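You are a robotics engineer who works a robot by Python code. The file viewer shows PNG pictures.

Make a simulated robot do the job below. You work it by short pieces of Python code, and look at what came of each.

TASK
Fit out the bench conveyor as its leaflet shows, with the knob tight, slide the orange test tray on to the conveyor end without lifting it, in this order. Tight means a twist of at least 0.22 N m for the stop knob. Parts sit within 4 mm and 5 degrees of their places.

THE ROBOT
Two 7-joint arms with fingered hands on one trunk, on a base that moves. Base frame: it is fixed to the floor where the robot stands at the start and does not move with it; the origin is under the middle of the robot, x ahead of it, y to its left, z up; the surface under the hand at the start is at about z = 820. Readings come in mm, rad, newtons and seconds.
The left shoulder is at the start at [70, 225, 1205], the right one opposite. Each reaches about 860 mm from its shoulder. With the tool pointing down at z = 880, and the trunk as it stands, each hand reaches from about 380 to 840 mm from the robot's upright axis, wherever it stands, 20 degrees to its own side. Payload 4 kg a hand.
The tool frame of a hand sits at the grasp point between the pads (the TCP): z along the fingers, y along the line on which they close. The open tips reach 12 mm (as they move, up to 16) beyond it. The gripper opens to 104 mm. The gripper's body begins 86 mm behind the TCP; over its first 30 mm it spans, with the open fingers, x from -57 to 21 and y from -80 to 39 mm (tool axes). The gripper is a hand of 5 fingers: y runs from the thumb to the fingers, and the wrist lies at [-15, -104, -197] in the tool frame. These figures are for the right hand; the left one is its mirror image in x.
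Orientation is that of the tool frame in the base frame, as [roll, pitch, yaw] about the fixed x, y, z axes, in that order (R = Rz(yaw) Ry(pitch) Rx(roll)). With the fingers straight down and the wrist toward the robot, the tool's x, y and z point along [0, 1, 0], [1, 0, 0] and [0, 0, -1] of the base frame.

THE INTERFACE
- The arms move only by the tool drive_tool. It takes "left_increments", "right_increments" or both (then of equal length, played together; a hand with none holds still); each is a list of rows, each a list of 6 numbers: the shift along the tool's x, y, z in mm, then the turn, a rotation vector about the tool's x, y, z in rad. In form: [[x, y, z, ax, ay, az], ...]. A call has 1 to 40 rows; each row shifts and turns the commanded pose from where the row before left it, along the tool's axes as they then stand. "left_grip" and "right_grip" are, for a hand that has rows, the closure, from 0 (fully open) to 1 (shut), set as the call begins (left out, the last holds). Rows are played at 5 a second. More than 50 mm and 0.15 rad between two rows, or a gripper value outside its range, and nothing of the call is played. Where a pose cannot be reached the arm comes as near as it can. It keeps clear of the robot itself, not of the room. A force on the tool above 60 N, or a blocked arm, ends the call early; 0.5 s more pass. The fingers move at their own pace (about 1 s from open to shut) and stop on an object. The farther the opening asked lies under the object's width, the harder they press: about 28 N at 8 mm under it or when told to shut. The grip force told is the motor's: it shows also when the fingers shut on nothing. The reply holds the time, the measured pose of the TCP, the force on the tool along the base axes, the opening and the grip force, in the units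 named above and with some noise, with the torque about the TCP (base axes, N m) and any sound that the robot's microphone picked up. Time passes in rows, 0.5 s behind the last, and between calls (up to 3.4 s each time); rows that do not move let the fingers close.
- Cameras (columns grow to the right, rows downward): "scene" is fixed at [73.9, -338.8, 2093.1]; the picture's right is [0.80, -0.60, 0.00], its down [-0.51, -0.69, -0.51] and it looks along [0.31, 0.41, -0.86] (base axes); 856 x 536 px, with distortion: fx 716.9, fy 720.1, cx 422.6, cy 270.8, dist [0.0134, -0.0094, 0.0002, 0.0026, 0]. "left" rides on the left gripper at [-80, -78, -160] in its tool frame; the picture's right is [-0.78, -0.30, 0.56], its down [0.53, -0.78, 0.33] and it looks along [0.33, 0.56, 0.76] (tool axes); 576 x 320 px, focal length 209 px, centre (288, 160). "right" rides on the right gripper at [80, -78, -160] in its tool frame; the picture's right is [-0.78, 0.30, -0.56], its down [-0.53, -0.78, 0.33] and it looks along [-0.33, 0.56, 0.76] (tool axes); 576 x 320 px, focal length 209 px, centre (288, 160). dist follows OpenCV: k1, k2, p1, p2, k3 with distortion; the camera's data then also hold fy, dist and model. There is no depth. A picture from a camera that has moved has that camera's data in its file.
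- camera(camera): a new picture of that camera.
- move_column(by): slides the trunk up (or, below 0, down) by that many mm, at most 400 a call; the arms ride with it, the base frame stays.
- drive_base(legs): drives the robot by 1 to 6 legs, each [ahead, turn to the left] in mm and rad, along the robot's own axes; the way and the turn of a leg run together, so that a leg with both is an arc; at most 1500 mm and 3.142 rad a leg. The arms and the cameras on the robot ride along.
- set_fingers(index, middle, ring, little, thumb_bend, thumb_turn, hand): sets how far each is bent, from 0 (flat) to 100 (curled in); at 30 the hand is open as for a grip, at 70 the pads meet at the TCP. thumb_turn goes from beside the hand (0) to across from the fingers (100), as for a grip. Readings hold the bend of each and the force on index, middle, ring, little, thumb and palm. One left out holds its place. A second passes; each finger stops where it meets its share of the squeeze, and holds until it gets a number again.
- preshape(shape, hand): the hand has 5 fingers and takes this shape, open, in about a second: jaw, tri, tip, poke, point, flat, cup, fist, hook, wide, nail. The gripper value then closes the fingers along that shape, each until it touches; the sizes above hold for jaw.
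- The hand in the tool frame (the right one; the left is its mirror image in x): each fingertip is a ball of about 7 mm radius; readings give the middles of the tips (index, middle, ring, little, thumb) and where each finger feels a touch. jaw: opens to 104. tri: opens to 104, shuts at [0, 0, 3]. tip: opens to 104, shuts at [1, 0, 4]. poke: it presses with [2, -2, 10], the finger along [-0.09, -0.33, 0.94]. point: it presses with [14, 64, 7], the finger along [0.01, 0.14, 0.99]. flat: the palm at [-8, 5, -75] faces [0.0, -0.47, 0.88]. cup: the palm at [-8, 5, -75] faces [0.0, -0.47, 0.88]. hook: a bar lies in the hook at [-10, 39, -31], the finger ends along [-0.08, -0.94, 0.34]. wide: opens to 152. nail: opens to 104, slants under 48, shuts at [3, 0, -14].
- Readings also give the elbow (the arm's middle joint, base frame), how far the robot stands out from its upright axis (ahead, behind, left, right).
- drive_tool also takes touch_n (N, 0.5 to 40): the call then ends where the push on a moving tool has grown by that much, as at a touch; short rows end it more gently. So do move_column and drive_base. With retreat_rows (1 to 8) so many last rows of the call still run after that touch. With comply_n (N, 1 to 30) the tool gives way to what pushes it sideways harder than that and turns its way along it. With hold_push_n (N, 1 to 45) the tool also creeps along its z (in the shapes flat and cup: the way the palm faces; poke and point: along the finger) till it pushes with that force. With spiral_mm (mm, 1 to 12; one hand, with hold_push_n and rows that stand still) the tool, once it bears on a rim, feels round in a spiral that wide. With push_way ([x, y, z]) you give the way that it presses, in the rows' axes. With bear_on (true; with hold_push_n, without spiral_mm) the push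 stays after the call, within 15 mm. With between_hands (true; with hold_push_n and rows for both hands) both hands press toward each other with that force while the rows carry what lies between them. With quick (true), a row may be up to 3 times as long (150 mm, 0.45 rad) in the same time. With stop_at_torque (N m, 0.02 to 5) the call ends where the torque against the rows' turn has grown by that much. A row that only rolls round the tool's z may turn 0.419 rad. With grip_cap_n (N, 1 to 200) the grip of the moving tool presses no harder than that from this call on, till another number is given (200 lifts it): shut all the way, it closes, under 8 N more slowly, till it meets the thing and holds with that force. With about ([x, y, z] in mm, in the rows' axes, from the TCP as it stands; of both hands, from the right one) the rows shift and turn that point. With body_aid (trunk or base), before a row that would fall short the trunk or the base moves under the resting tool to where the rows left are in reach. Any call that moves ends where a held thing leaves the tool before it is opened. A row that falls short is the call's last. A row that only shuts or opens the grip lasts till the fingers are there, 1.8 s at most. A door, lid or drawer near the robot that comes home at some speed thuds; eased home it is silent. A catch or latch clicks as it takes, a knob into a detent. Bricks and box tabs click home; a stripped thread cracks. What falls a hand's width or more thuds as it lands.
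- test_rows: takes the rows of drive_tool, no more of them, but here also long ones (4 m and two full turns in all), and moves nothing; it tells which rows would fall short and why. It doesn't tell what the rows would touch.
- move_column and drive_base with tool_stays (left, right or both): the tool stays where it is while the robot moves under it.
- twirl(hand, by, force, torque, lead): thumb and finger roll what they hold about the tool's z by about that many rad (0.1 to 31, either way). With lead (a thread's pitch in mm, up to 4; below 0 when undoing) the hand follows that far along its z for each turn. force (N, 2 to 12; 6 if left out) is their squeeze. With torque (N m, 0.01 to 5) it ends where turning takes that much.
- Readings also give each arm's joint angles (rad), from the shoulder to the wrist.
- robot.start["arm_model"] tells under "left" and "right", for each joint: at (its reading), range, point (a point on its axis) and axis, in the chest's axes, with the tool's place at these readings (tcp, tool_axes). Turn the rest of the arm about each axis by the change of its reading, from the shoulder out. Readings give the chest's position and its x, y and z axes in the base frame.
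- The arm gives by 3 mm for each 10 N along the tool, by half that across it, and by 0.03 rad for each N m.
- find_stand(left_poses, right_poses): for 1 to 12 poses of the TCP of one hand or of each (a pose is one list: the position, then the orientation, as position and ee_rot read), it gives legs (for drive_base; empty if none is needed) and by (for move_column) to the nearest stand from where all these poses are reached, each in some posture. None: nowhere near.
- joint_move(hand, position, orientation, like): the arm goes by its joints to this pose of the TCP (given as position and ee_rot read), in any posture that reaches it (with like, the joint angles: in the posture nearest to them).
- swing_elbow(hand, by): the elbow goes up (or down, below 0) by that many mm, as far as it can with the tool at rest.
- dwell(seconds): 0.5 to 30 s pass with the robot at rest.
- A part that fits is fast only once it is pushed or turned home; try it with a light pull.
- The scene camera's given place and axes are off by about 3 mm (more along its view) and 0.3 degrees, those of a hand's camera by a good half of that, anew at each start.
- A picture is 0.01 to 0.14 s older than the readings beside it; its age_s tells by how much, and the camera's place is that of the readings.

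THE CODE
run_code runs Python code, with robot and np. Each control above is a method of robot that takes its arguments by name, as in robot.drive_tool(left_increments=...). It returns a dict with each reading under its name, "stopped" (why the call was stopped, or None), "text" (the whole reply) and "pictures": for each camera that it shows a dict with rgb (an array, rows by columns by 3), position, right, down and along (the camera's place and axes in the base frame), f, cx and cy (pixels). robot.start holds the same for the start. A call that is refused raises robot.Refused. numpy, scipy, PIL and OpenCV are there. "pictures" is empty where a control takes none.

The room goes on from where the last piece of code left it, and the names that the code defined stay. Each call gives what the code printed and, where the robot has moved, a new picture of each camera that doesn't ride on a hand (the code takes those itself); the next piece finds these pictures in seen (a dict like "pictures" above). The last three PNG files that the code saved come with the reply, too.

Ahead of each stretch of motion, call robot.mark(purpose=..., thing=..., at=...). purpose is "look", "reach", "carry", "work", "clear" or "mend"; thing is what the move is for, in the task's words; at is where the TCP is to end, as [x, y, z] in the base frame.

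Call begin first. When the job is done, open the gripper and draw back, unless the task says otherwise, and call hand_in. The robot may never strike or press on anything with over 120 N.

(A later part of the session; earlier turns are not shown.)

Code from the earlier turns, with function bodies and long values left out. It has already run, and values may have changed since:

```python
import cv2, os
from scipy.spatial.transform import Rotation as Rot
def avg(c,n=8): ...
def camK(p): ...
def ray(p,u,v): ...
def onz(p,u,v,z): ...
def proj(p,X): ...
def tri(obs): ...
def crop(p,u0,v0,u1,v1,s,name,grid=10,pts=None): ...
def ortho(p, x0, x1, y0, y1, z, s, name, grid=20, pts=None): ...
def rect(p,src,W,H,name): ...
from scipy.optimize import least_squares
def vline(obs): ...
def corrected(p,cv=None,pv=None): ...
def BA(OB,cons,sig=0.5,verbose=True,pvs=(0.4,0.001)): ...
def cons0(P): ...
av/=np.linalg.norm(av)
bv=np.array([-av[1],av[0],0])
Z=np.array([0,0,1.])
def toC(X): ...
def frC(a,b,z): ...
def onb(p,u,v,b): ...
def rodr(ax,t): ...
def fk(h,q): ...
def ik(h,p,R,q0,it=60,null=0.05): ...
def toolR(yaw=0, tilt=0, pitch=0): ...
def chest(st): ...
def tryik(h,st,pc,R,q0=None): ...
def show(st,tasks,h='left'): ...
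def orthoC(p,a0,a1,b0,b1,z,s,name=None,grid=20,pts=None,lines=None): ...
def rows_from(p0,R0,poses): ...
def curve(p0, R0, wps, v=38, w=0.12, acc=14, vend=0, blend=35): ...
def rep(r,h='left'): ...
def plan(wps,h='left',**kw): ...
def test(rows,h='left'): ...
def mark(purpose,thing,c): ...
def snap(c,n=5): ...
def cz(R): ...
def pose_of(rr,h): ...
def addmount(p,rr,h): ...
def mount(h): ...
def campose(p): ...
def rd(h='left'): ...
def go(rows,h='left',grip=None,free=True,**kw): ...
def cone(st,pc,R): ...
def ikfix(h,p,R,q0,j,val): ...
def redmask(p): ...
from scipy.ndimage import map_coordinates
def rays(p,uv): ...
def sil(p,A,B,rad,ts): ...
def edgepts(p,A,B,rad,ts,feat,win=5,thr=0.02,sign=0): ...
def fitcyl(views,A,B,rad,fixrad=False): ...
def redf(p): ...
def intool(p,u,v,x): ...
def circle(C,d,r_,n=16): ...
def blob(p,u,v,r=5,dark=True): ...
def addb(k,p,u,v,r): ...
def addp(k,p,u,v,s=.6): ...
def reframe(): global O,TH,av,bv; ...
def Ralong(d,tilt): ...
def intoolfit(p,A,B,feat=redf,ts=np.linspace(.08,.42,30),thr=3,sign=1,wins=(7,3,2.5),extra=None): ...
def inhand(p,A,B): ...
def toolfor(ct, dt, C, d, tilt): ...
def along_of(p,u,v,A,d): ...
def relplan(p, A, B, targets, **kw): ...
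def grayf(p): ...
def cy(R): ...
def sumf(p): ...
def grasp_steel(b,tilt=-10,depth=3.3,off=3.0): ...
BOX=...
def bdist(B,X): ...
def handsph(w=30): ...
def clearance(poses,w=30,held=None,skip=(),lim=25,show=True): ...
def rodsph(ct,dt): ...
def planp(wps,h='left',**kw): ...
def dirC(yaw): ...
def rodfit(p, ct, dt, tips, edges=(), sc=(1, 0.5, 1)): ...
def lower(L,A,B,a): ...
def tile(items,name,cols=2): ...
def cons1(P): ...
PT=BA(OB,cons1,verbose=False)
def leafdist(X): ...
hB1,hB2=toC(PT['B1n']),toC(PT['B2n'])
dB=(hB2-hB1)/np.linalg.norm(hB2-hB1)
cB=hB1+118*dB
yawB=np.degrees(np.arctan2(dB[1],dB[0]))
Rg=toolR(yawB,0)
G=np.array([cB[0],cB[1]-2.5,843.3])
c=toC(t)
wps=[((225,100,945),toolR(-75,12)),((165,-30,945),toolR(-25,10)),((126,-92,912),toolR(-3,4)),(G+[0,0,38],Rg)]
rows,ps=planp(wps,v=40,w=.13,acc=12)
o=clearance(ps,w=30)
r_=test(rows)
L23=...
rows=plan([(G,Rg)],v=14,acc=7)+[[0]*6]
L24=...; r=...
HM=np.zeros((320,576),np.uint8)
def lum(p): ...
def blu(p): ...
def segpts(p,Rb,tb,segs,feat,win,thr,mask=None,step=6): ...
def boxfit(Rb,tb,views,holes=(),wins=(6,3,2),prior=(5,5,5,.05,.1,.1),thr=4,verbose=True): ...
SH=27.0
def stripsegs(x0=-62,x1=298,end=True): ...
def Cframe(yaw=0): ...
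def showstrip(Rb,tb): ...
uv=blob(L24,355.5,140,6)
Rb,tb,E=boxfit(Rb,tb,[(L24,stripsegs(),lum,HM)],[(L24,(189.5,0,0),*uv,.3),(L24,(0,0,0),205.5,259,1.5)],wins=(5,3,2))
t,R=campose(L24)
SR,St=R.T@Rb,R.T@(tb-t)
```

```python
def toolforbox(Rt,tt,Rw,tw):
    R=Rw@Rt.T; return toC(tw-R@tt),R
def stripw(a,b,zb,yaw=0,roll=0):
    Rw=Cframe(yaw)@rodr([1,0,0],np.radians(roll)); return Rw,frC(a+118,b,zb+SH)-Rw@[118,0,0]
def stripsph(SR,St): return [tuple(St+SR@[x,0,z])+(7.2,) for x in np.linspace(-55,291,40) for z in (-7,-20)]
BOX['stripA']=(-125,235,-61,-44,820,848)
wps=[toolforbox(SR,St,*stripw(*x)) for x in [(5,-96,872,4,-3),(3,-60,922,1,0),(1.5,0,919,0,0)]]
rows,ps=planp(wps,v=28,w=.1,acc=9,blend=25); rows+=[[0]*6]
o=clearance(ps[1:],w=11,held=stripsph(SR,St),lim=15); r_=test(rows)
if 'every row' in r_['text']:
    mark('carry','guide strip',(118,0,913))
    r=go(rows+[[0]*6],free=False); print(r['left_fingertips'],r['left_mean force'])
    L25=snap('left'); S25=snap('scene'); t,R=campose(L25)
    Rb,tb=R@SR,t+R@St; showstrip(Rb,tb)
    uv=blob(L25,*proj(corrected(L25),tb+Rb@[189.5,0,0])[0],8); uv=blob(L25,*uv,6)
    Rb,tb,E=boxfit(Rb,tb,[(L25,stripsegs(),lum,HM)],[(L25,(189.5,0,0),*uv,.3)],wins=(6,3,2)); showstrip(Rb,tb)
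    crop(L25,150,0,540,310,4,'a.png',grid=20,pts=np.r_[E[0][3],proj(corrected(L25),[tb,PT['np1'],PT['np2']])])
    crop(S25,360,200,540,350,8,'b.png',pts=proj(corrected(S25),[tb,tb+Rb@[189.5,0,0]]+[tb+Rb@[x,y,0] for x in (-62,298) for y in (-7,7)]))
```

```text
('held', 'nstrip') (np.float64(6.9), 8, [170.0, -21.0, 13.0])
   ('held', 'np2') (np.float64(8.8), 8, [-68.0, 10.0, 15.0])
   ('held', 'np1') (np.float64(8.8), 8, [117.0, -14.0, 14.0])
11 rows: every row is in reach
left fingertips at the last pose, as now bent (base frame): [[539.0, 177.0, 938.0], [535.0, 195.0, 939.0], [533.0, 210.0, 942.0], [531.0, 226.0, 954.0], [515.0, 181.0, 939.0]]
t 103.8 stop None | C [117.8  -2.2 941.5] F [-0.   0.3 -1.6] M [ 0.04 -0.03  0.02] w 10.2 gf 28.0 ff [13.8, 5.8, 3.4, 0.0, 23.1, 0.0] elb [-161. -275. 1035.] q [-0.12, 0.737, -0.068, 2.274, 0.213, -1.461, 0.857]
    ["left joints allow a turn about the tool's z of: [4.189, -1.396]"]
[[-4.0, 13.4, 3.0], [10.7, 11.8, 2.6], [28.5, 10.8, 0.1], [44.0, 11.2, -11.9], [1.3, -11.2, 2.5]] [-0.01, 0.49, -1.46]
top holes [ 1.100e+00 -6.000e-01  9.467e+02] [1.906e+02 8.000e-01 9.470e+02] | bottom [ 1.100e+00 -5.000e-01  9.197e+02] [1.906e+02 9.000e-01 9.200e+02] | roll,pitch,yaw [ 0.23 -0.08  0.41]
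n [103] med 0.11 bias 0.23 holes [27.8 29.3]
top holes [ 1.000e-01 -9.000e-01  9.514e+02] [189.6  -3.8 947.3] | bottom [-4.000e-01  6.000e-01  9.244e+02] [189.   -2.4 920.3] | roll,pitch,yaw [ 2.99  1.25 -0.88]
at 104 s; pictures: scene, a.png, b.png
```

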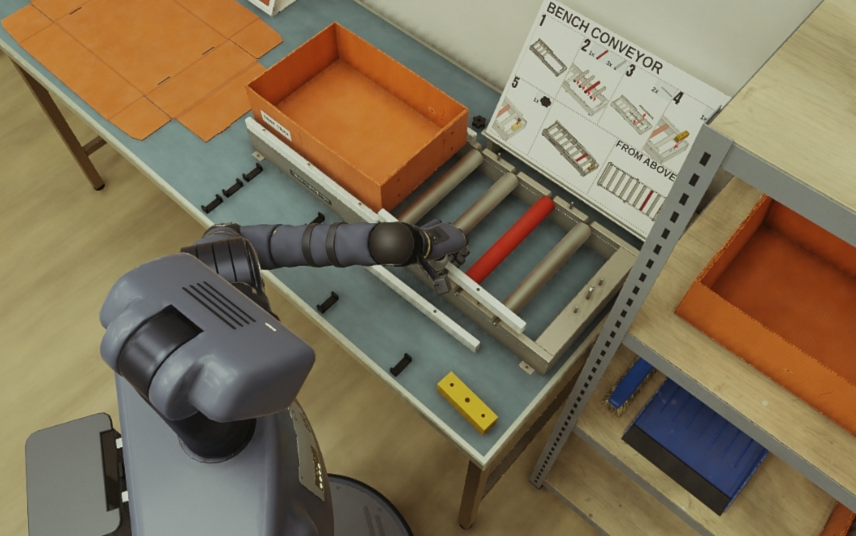

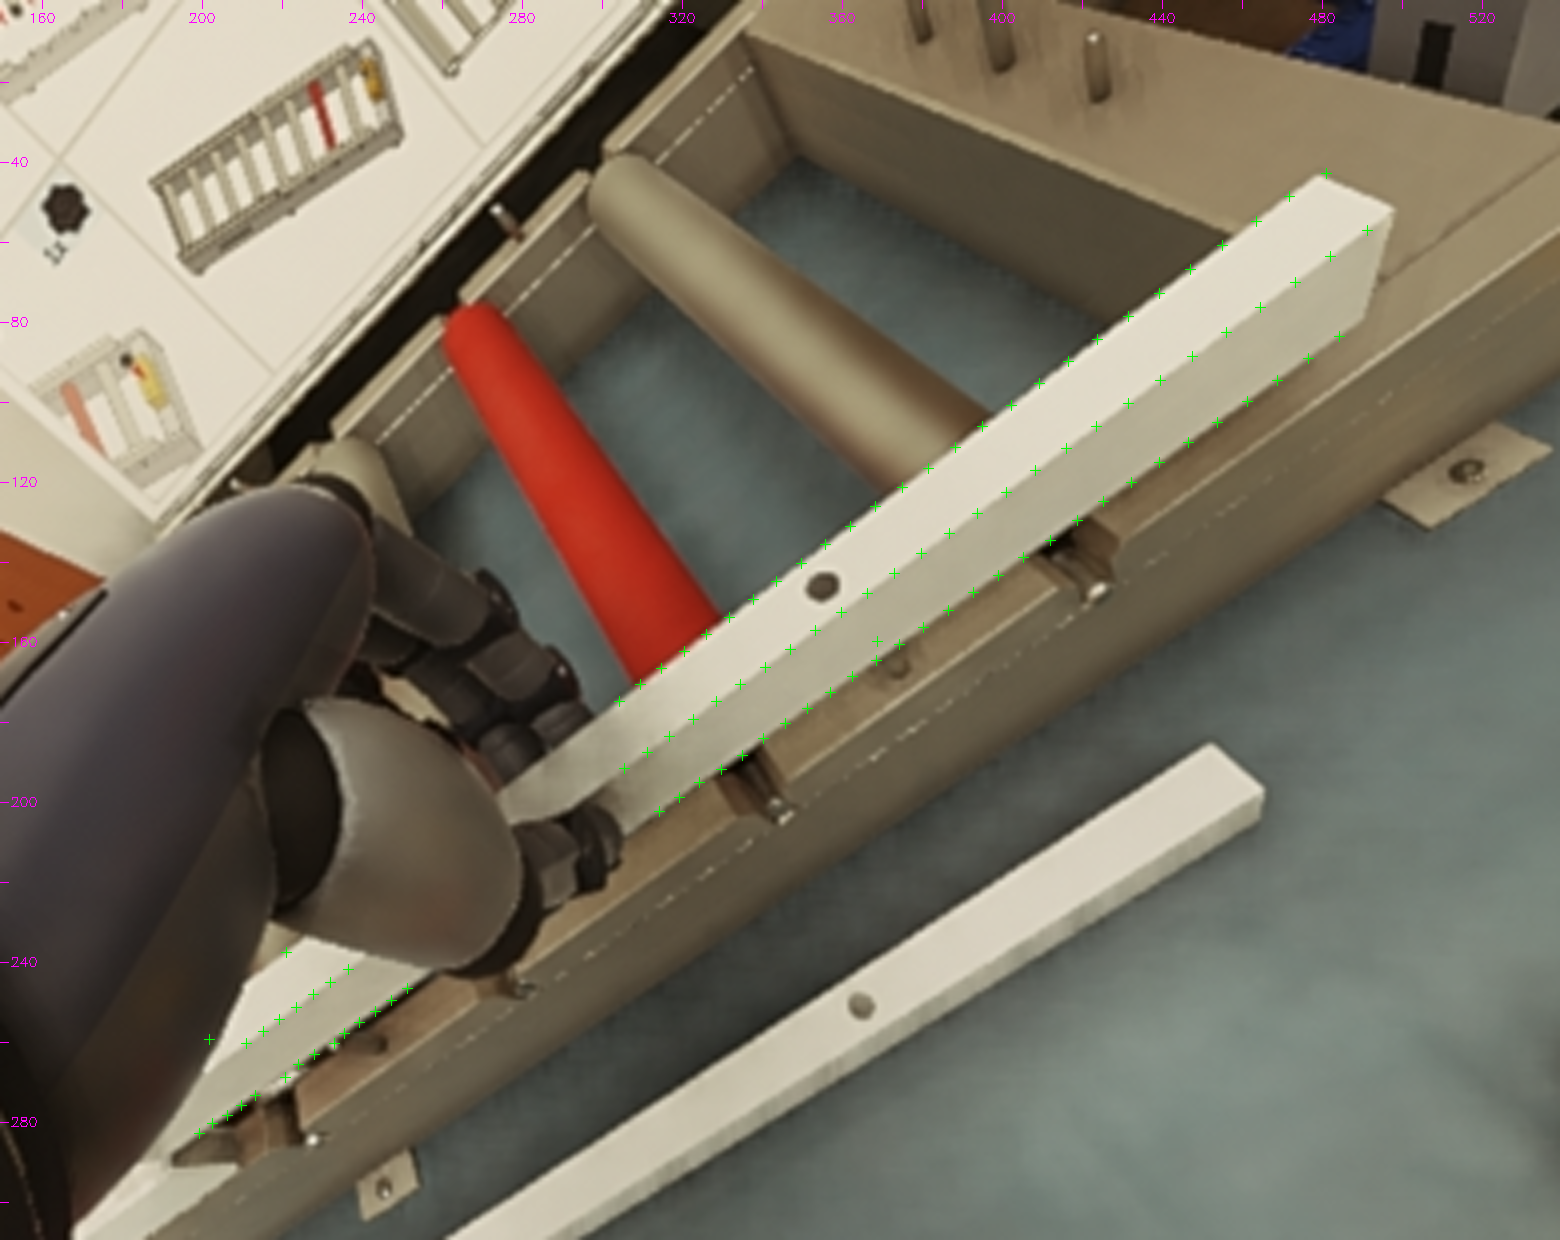

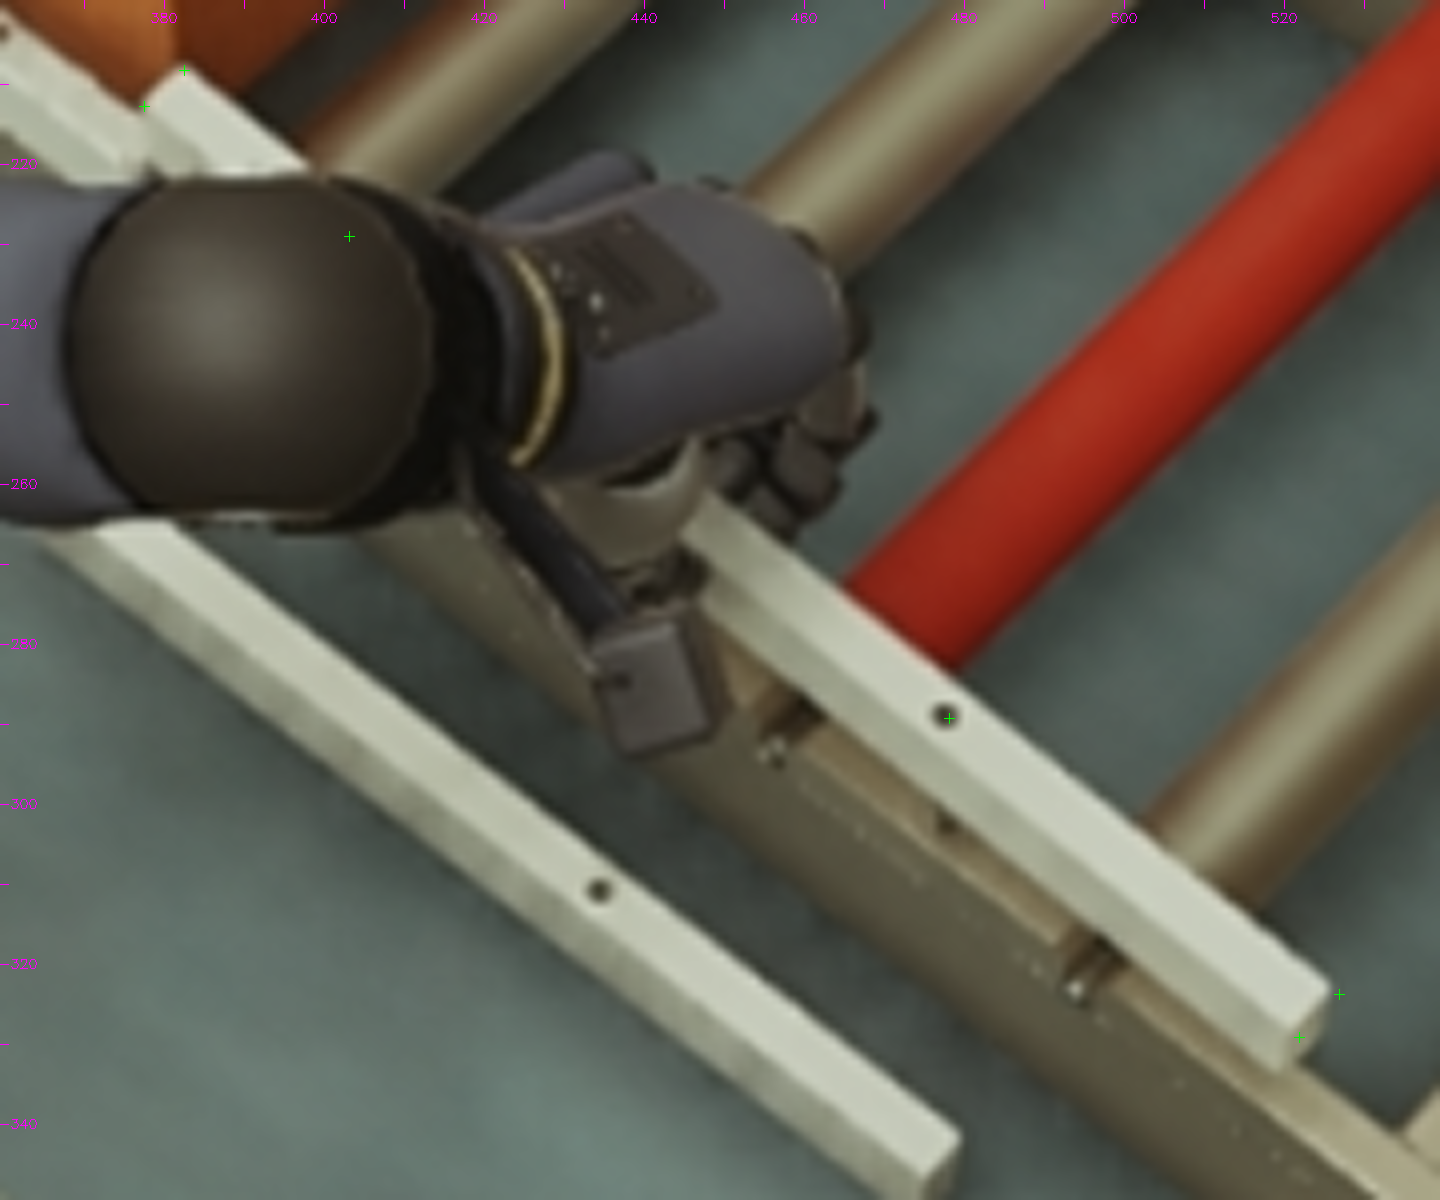

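```python
uv=blob(L25,355,146,5.5); us=blob(S25,477.5,288.8,2.5); print(uv,us)
ssegs=[((140,7,0),(298,7,0),(0,1,0),1),((140,-7,0),(298,-7,0),(0,-1,0),1),((140,-7,-SH),(298,-7,-SH),(0,-1,-1),1),((-55,7,0),(-25,7,0),(0,1,0),1),((298,-5,0),(298,5,0),(1,0,0),1)]
for views,holes in [([(L25,stripsegs(),lum,HM)],[(L25,(189.5,0,0),*uv,.3)]),([(L25,stripsegs(),lum,HM),(S25,ssegs,lum,None)],[(L25,(189.5,0,0),*uv,.3),(S25,(189.5,0,0),*us,.3)])]:
    Rb,tb,E=boxfit(Rb,tb,views,holes,wins=(4,3,2)); showstrip(Rb,tb)
q=corrected(L25)
pp=circle(frC(189.5,0,891.3),np.array([1e-4,0,1.]),2.8,8)+circle(frC(0,0,891.3),np.array([1e-4,0,1.]),2.8,8)+[frC(a,-7,891.3) for a in range(-30,350,10)]+[PT['fp2'],PT['e2b'],PT['sb']]
tile([(L25,345,135,60,50,12,proj(q,pp)),(L25,205,235,60,50,12,proj(q,pp)),(L25,255,35,60,50,12,proj(q,pp)),(L25,385,0,60,50,12,proj(q,pp))],'a.png')
```

```text
(np.float64(355.35), np.float64(146.2)) (np.float64(477.7), np.float64(289.01))
n [101] med 0.10 bias 0.19 holes [-0.4 -1.1]
top holes [ -1.8  -1.7 952.8] [187.6  -4.4 948.2] | bottom [-2.400e+00 -2.000e-01  9.258e+02] [187.   -2.8 921.3] | roll,pitch,yaw [ 3.21  1.38 -0.8 ]
n [106, 85] med 0.17 bias 0.31 holes [-1.4 -0.3 -0.3 -1.2]
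top holes [-2.00e+00 -5.00e-01  9.51e+02] [187.4  -2.6 945.6] | bottom [-2.800e+00  8.000e-01  9.241e+02] [186.7  -1.3 918.6] | roll,pitch,yaw [ 2.76  1.66 -0.65]
at 104 s; pictures: a.png
```

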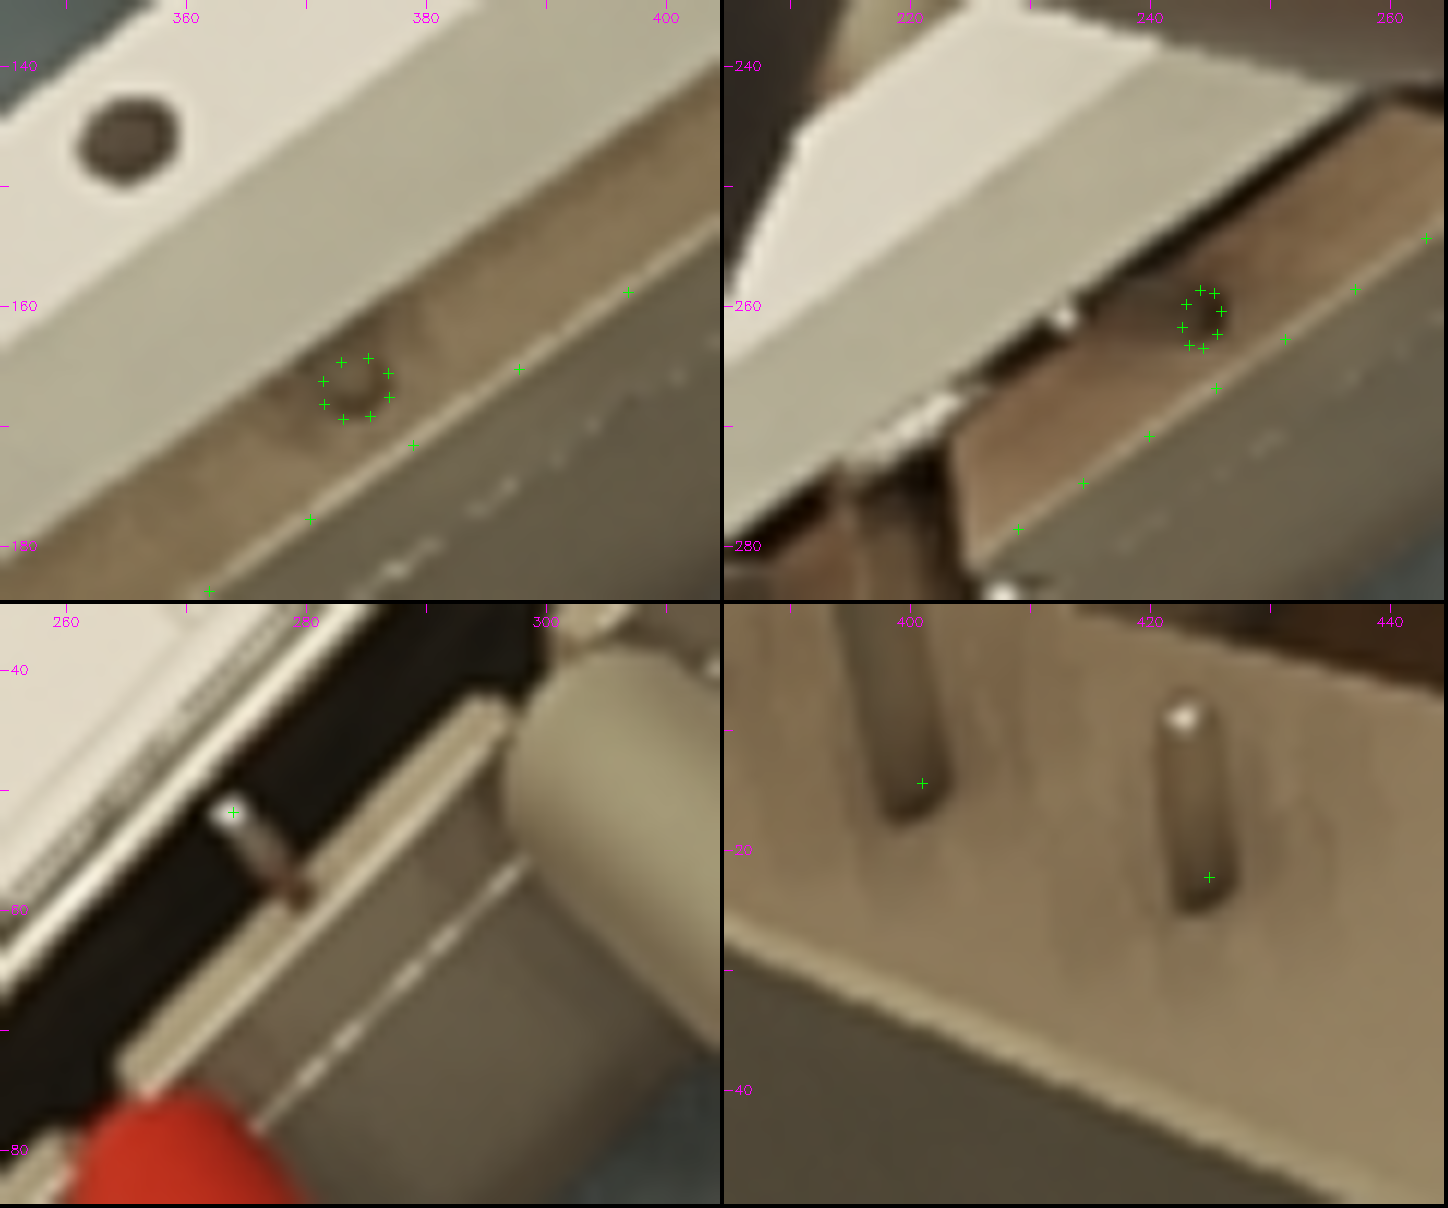

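```python
t,R=campose(L25); print('centre plane in tool',(R.T@(tb+Rb@[118,0,-8]-t)).round(1))
def boxplan(p,Rb,tb,targets,**kw):
    t,R=campose(p); Rt,tt=R.T@Rb,R.T@(tb-t); w=[]
    for Rw,tw in targets:
        Rn=Rw@Rt.T; w.append((tw-Rn@tt,Rn))
    ps=curve(t,R,w,**kw); return rows_from(t,R,ps),ps
tb2=tb+np.array([0,0,.7])-.4*bv
SR,St=R.T@Rb,R.T@(tb2-t)
rows1,_=boxplan(L25,Rb,tb2,[stripw(0,0,915)],v=4,w=.025,acc=3)
rows=rows1+[list((stripw(0,0,0)[0]@SR.T).T@np.array([0,0,-3.]))+[0,0,0]]*9
r=go(rows,touch_n=3,free=False); print(r['left_fingertips'])
def look_strip(L,S=None):
    t,R=campose(L); Rb,tb=R@SR,t+R@St; showstrip(Rb,tb)
    uv=blob(L,*proj(corrected(L),tb+Rb@[189.5,0,0])[0],5.5)
    Rb,tb,E=boxfit(Rb,tb,[(L,stripsegs(),lum,HM)]+([(S,ssegs,lum,None)] if S else []),[(L,(189.5,0,0),*uv,.4)],wins=(5,3,2)); showstrip(Rb,tb)
    return Rb,tb,E
L26=snap('left'); S26=snap('scene'); Rb,tb,E=look_strip(L26,S26)
crop(L26,150,0,540,310,4,'a.png',grid=20); crop(S26,360,200,540,350,8,'b.png')
```

```text
centre plane in tool [1.2 0.2 1.7]
t 107.1 stop stopped in row 13 (left hand): the force on the tool changed by as much as was asked; the commanded pose now lies on the row's line, as far along as the tool got | C [119.6  -1.1 912.8] F [-1.3  0.4 -0.5] M [-0.02 -0.03 -0.03] w 10.1 gf 28.4 ff [14.5, 6.3, 3.4, 0.0, 24.4, 0.1] elb [-158. -284. 1028.] q [-0.134, 0.707, -0.077, 2.199, 0.227, -1.396, 0.852]
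    ["left joints allow a turn about the tool's z of: [4.189, -1.396]", "stopped in row 13 (left hand): the force on the tool changed by as much as was asked; the commanded pose now lies on the row's line, as far along as the tool got"]
[[-4.0, 13.4, 3.0], [10.7, 11.8, 2.6], [28.5, 10.8, 0.1], [44.0, 11.2, -11.9], [1.1, -11.2, 2.1]]
top holes [1.000e-01 1.000e-01 9.192e+02] [ 1.896e+02 -9.000e-01  9.183e+02] | bottom [-1.000e-01  1.000e-01  8.922e+02] [189.4  -0.9 891.3] | roll,pitch,yaw [ 0.04  0.27 -0.3 ]
n [109, 83] med 0.19 bias 0.38 holes [-2.1  0.4]
top holes [1.000e-01 1.100e+00 9.163e+02] [189.6   1.2 916.3] | bottom [1.000e-01 6.000e-01 8.893e+02] [1.896e+02 7.000e-01 8.894e+02] | roll,pitch,yaw [-1.07 -0.02  0.02]
at 107 s; pictures: scene, a.png, b.png
```

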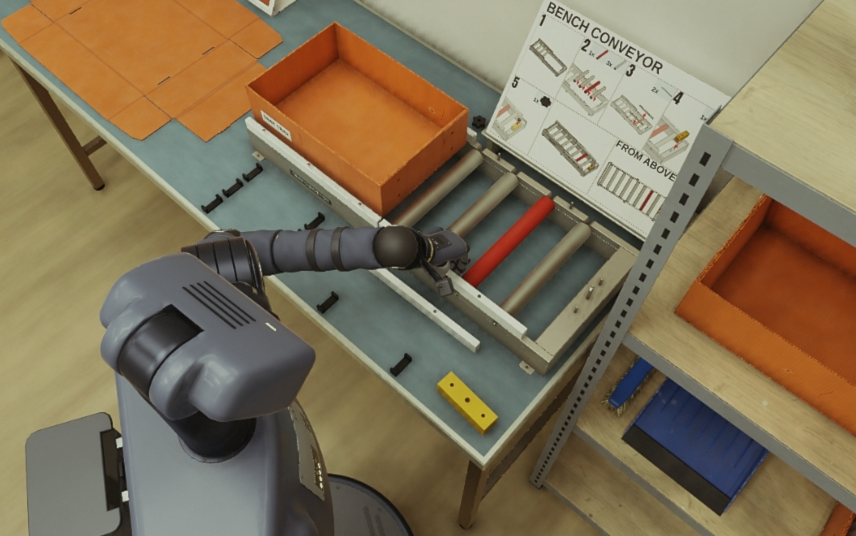

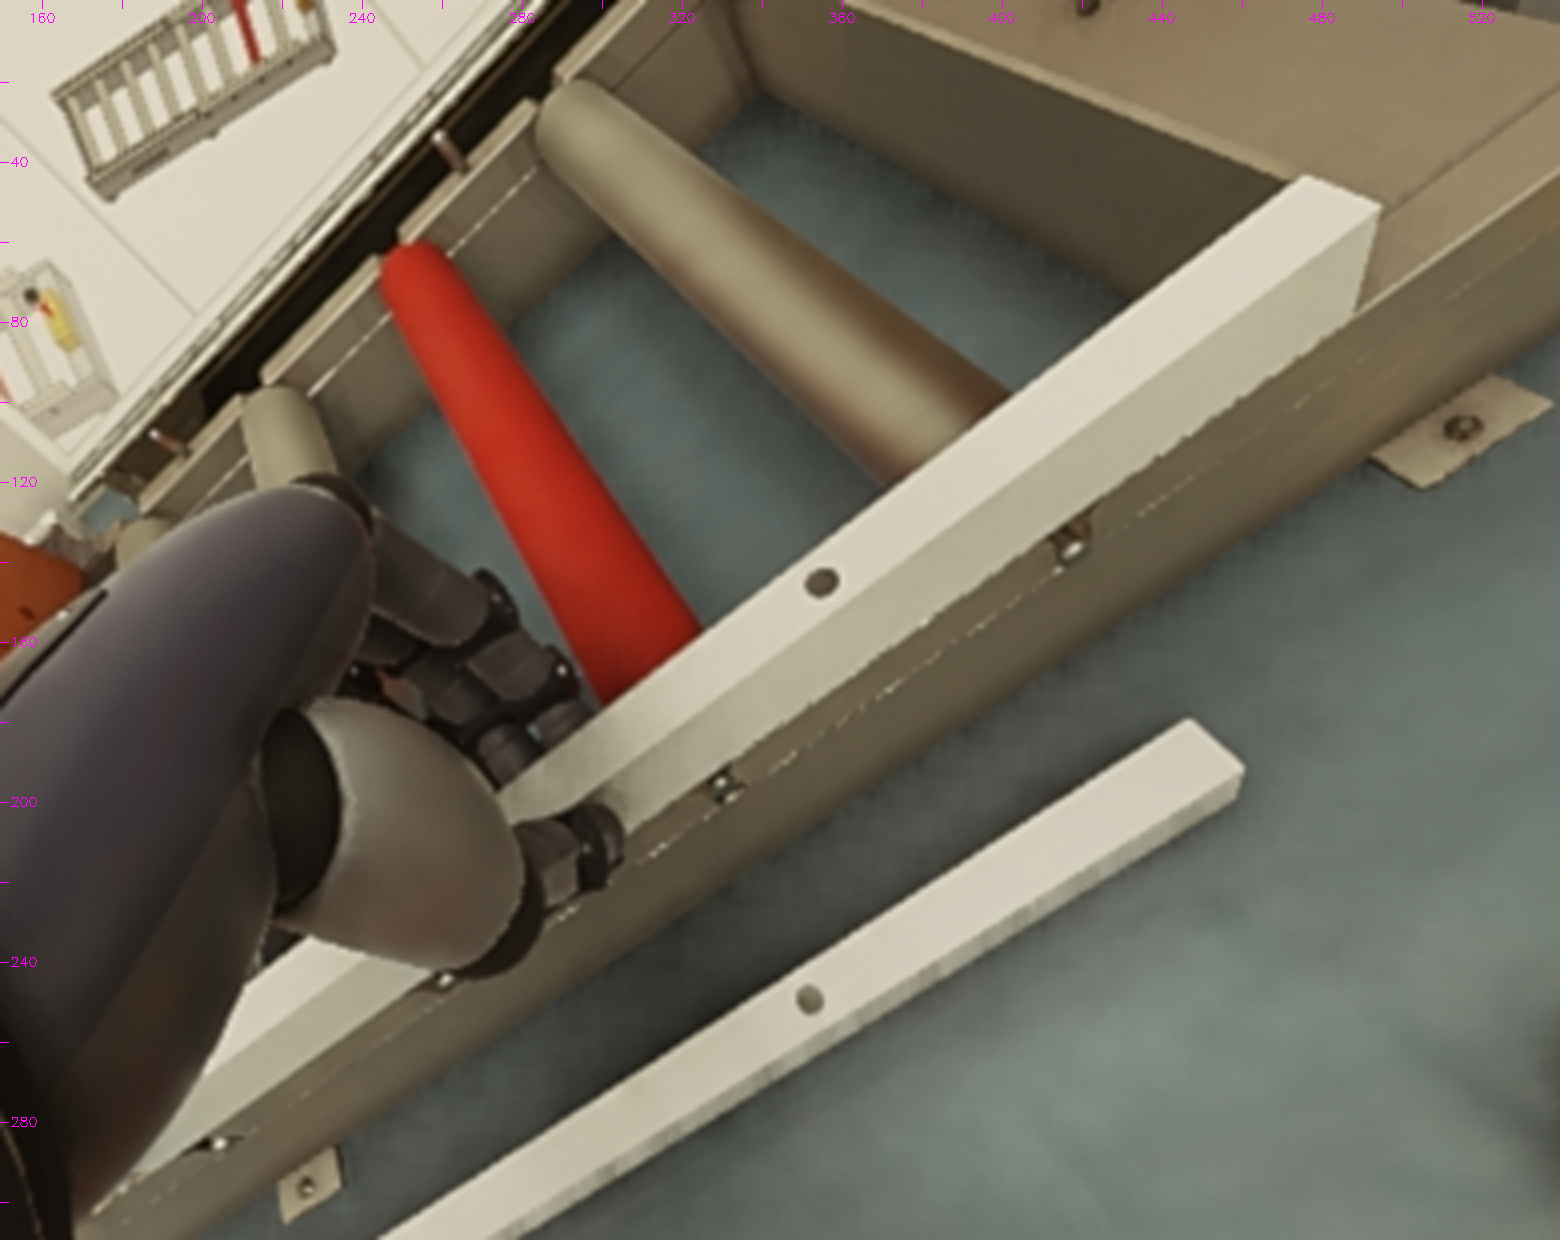

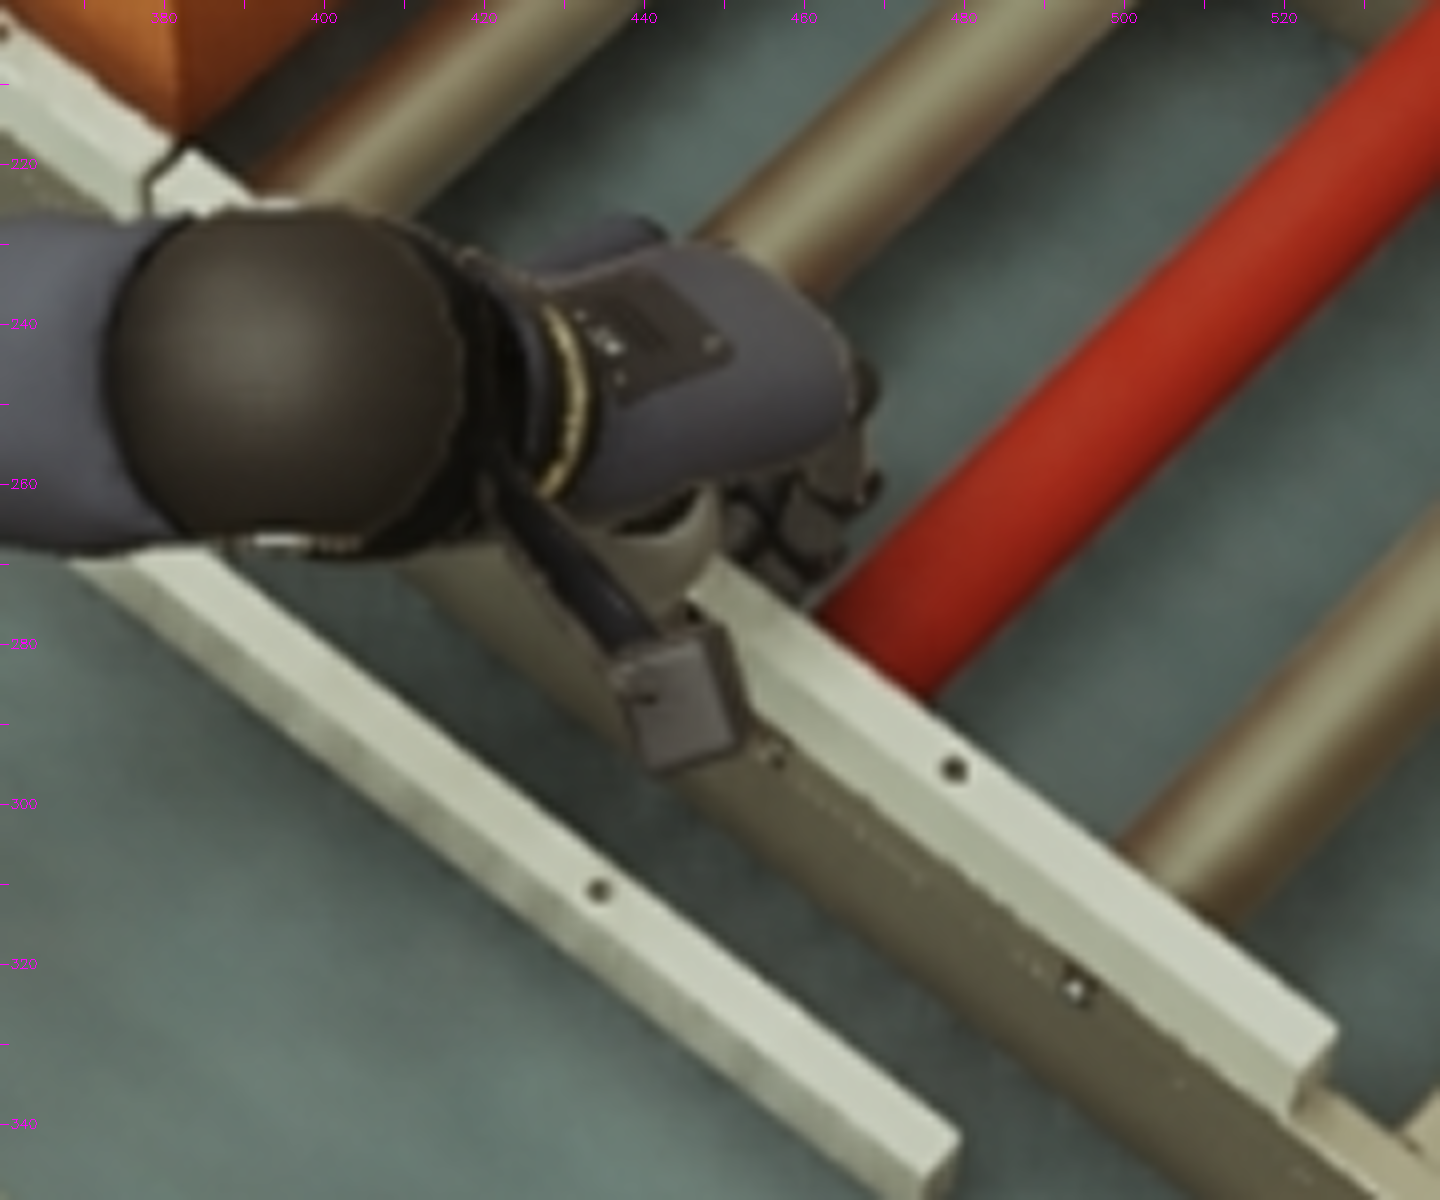

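```python
mark('work','guide strip',(119.5,-1,911))
r=go([[0,0,1.5,0,0,0],[0,0,1.5,0,0,0],[0]*6],touch_n=9,free=False)
uvA=blob(L26,352,249.3,5.5);uvA2=blob(L25,364.7,250.7,5.5);usA=blob(S26,434.4,310.8,2.5)
X,e=tri([(corrected(L26),*uvA),(corrected(L25),*uvA2),(corrected(S26),*usA)]); print(toC(X),e)
RA,tA,E=boxfit(Cframe(1),frC(-63,-54,848),[(L26,stripsegs(110,298),lum,HM),(S26,[((30,7,0),(298,7,0),(0,1,0),1),((30,-7,0),(298,-7,0),(0,-1,0),1),((30,-7,-SH),(298,-7,-SH),(0,-1,-1),1)],lum,None)],[(L26,(189.5,0,0),*uvA,.3),(S26,(189.5,0,0),*usA,.3)],wins=(6,3,2),prior=(5,5,.5,.005,.003,.1)); showstrip(RA,tA)
```

```text
t 108.2 stop None | C [ 1.183e+02 -2.000e-01  9.118e+02] F [-3.   0.7  4.5] M [ 0.02  0.08 -0.06] w 9.8 gf 28.6 ff [13.2, 6.7, 3.6, 0.0, 23.2, 0.1] elb [-157. -286. 1029.] q [-0.138, 0.705, -0.072, 2.196, 0.223, -1.396, 0.857]
    ["left joints allow a turn about the tool's z of: [4.189, -1.396]"]
[126.43745833 -50.74489798 847.49373461] [array([-0.2, -0.1]), array([0.2, 0.1]), array([0., 0.])]
n [95, 129] med 0.09 bias 0.24 holes [-1.9  0.  -0.3 -0.8]
top holes [-63.3 -53.7 848.1] [126.2 -50.7 848.2] | bottom [-63.3 -53.7 821.1] [126.2 -50.7 821.2] | roll,pitch,yaw [ 0.09 -0.02  0.9 ]
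at 108 s; pictures: scene
```

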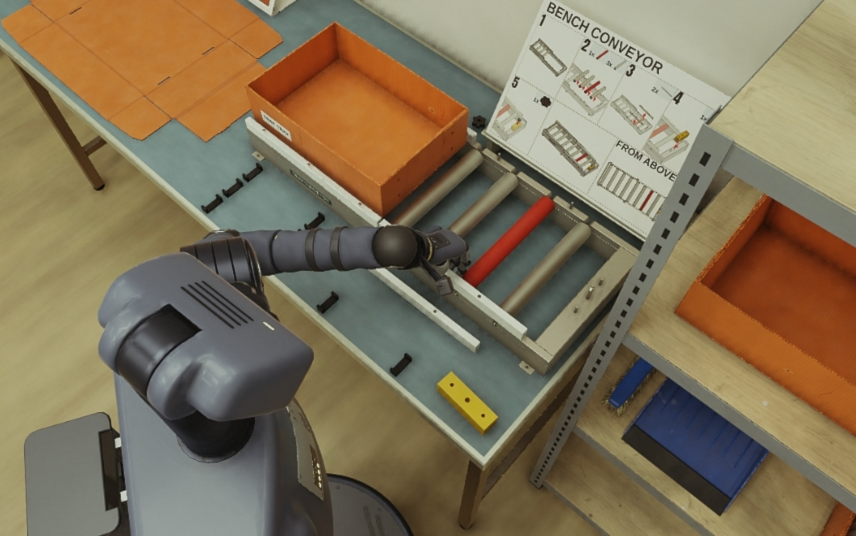

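```python
BOX['nfit']=(-62,298,-7,7,820,918.5); BOX.pop('stripA')
mark('clear','guide strip',(118,-1,938))
r=go([[0,0,-1,0,0,0],[0,0,-9,0,0,0],[0,0,-16,0,0,0]],grip=.775,free=False)
cA=toC(tA+RA@[118,0,0]); Rg=toolR(-2,-6); G=np.array([cA[0],cA[1],848.])+4.2*cz(Rg)-2.0*cy(Rg); print(cA,G)
wps=[((100,-25,945),toolR(-5,-2)),(G-75*cz(Rg)+[5,-4,0],Rg),(G-30*cz(Rg),Rg),(G,Rg)]
rows,ps=planp(wps,v=26,w=.1,acc=7,blend=20); rows+=[[0]*6]
o=clearance(ps,w=23,lim=15); r_=test(rows)
if 'every row' in r_['text'] and min([v[0] for v in o.values()]+[99])>2:
    mark('reach','guide strip',G)
    r=go(rows); print(r['left_fingertips']); t,R=rd(); print('top centre in tool',(R.T@(tA+RA@[118,0,0]-t)).round(1))
    L27=snap('left'); crop(L27,150,0,540,310,4,'a.png',grid=20,pts=proj(corrected(L27),[tA,tA+RA@[189.5,0,0]]))
```

```text
t 110.7 stop None | C [119.3  -2.3 936.1] F [-0.3  0.5 -0.1] M [ 0.01 -0.01  0.01] w 23.4 gf 0.1 ff [0.0, 0.1, 0.0, 0.1, 0.0, 0.0] elb [-157. -276. 1031.] q [-0.112, 0.719, -0.051, 2.248, 0.262, -1.468, 0.852]
    ["left joints allow a turn about the tool's z of: [4.189, -1.222]"]
[ 54.7195658  -51.86583608 848.14262916] [ 54.66547074 -53.41491609 843.61395111]
   ('hand', 'nfit') (np.float64(4.5), 10, [28.0, 36.0, -35.0])
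   ('hand', 'nrail') (np.float64(3.5), 10, [28.0, 36.0, -35.0])
   ('hand', 'np1') (np.float64(10.3), 10, [45.0, 36.0, -43.0])
   ('hand', 'table') (np.float64(11.2), 10, [0.0, -18.0, 3.0])
12 rows: every row is in reach
left fingertips at the last pose, as now bent (base frame): [[483.0, 232.0, 841.0], [480.0, 248.0, 841.0], [477.0, 264.0, 845.0], [475.0, 280.0, 857.0], [443.0, 232.0, 838.0]]
t 113.6 stop None | C [ 56.2 -54.9 844.2] F [ 3.  -6.2  1.6] M [ 0.36  0.11 -0.09] w 21.7 gf 0.2 ff [0.0, 7.8, 0.1, 0.0, 0.0, 0.1] elb [-192. -389. 1040.] q [-0.545, 0.616, 0.031, 2.213, -0.058, -1.096, 0.958]
    ["left joints allow a turn about the tool's z of: [1.047, -1.745]"]
[[-6.3, 19.1, 4.4], [10.8, 17.9, 4.0], [27.4, 19.1, -0.6], [43.2, 21.2, -12.1], [-0.2, -19.8, 3.1]]
top centre in tool [ 1.4  3.5 -3.2]
at 114 s; pictures: scene, a.png
```

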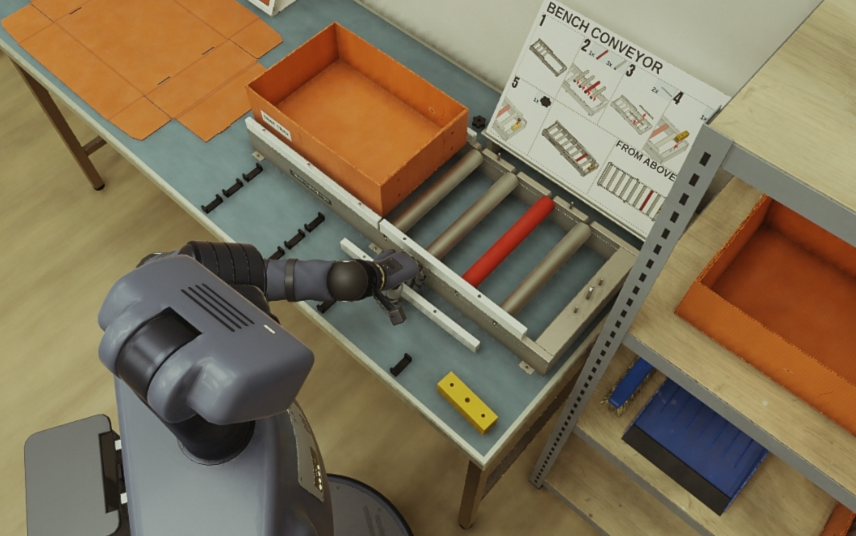

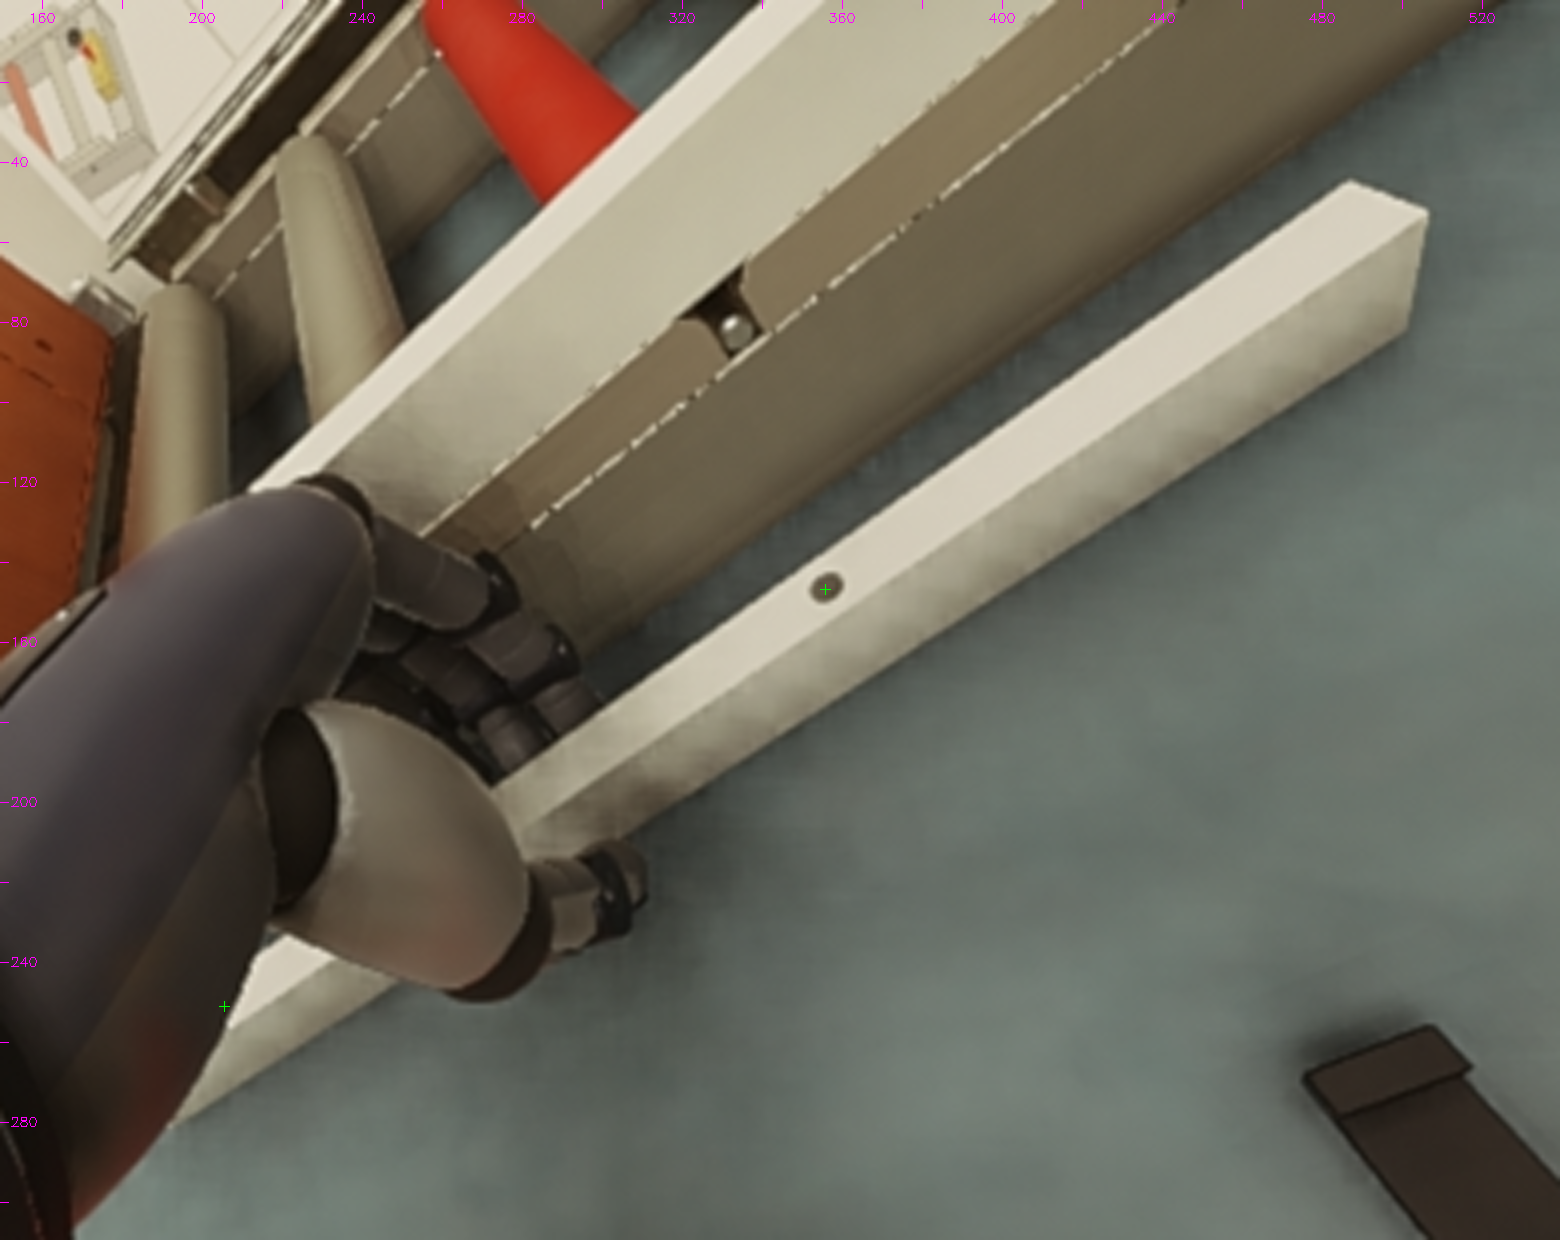

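```python
r=go([[0,-3,0.5,0,0,0],[0]*6],grip=1.0,free=False); print(r['left_fingertips'])
L28=snap('left'); t,R=campose(L28)
Rb,tb=R@SR,t+R@(St+[0,1,1.5])
crop(L28,170,20,540,300,4,'a.png',grid=20,pts=proj(corrected(L28),[tb,tb+Rb@[189.5,0,0]]))
```

```text
t 114.5 stop None | C [ 53.  -55.6 842. ] F [-0.6 -0.4 -0.9] M [-0.03  0.03  0.02] w 9.2 gf 27.8 ff [9.0, 3.3, 2.0, 0.1, 14.2, 0.0] elb [-196. -389. 1042.] q [-0.55, 0.62, 0.038, 2.213, -0.045, -1.098, 0.958]
    ["left joints allow a turn about the tool's z of: [1.047, -1.745]"]
[[-6.6, 13.0, 4.0], [10.5, 11.5, 2.4], [28.0, 10.0, 0.5], [42.0, 9.6, -12.3], [-1.7, -11.8, 3.3]]
at 114 s; pictures: scene, a.png
```

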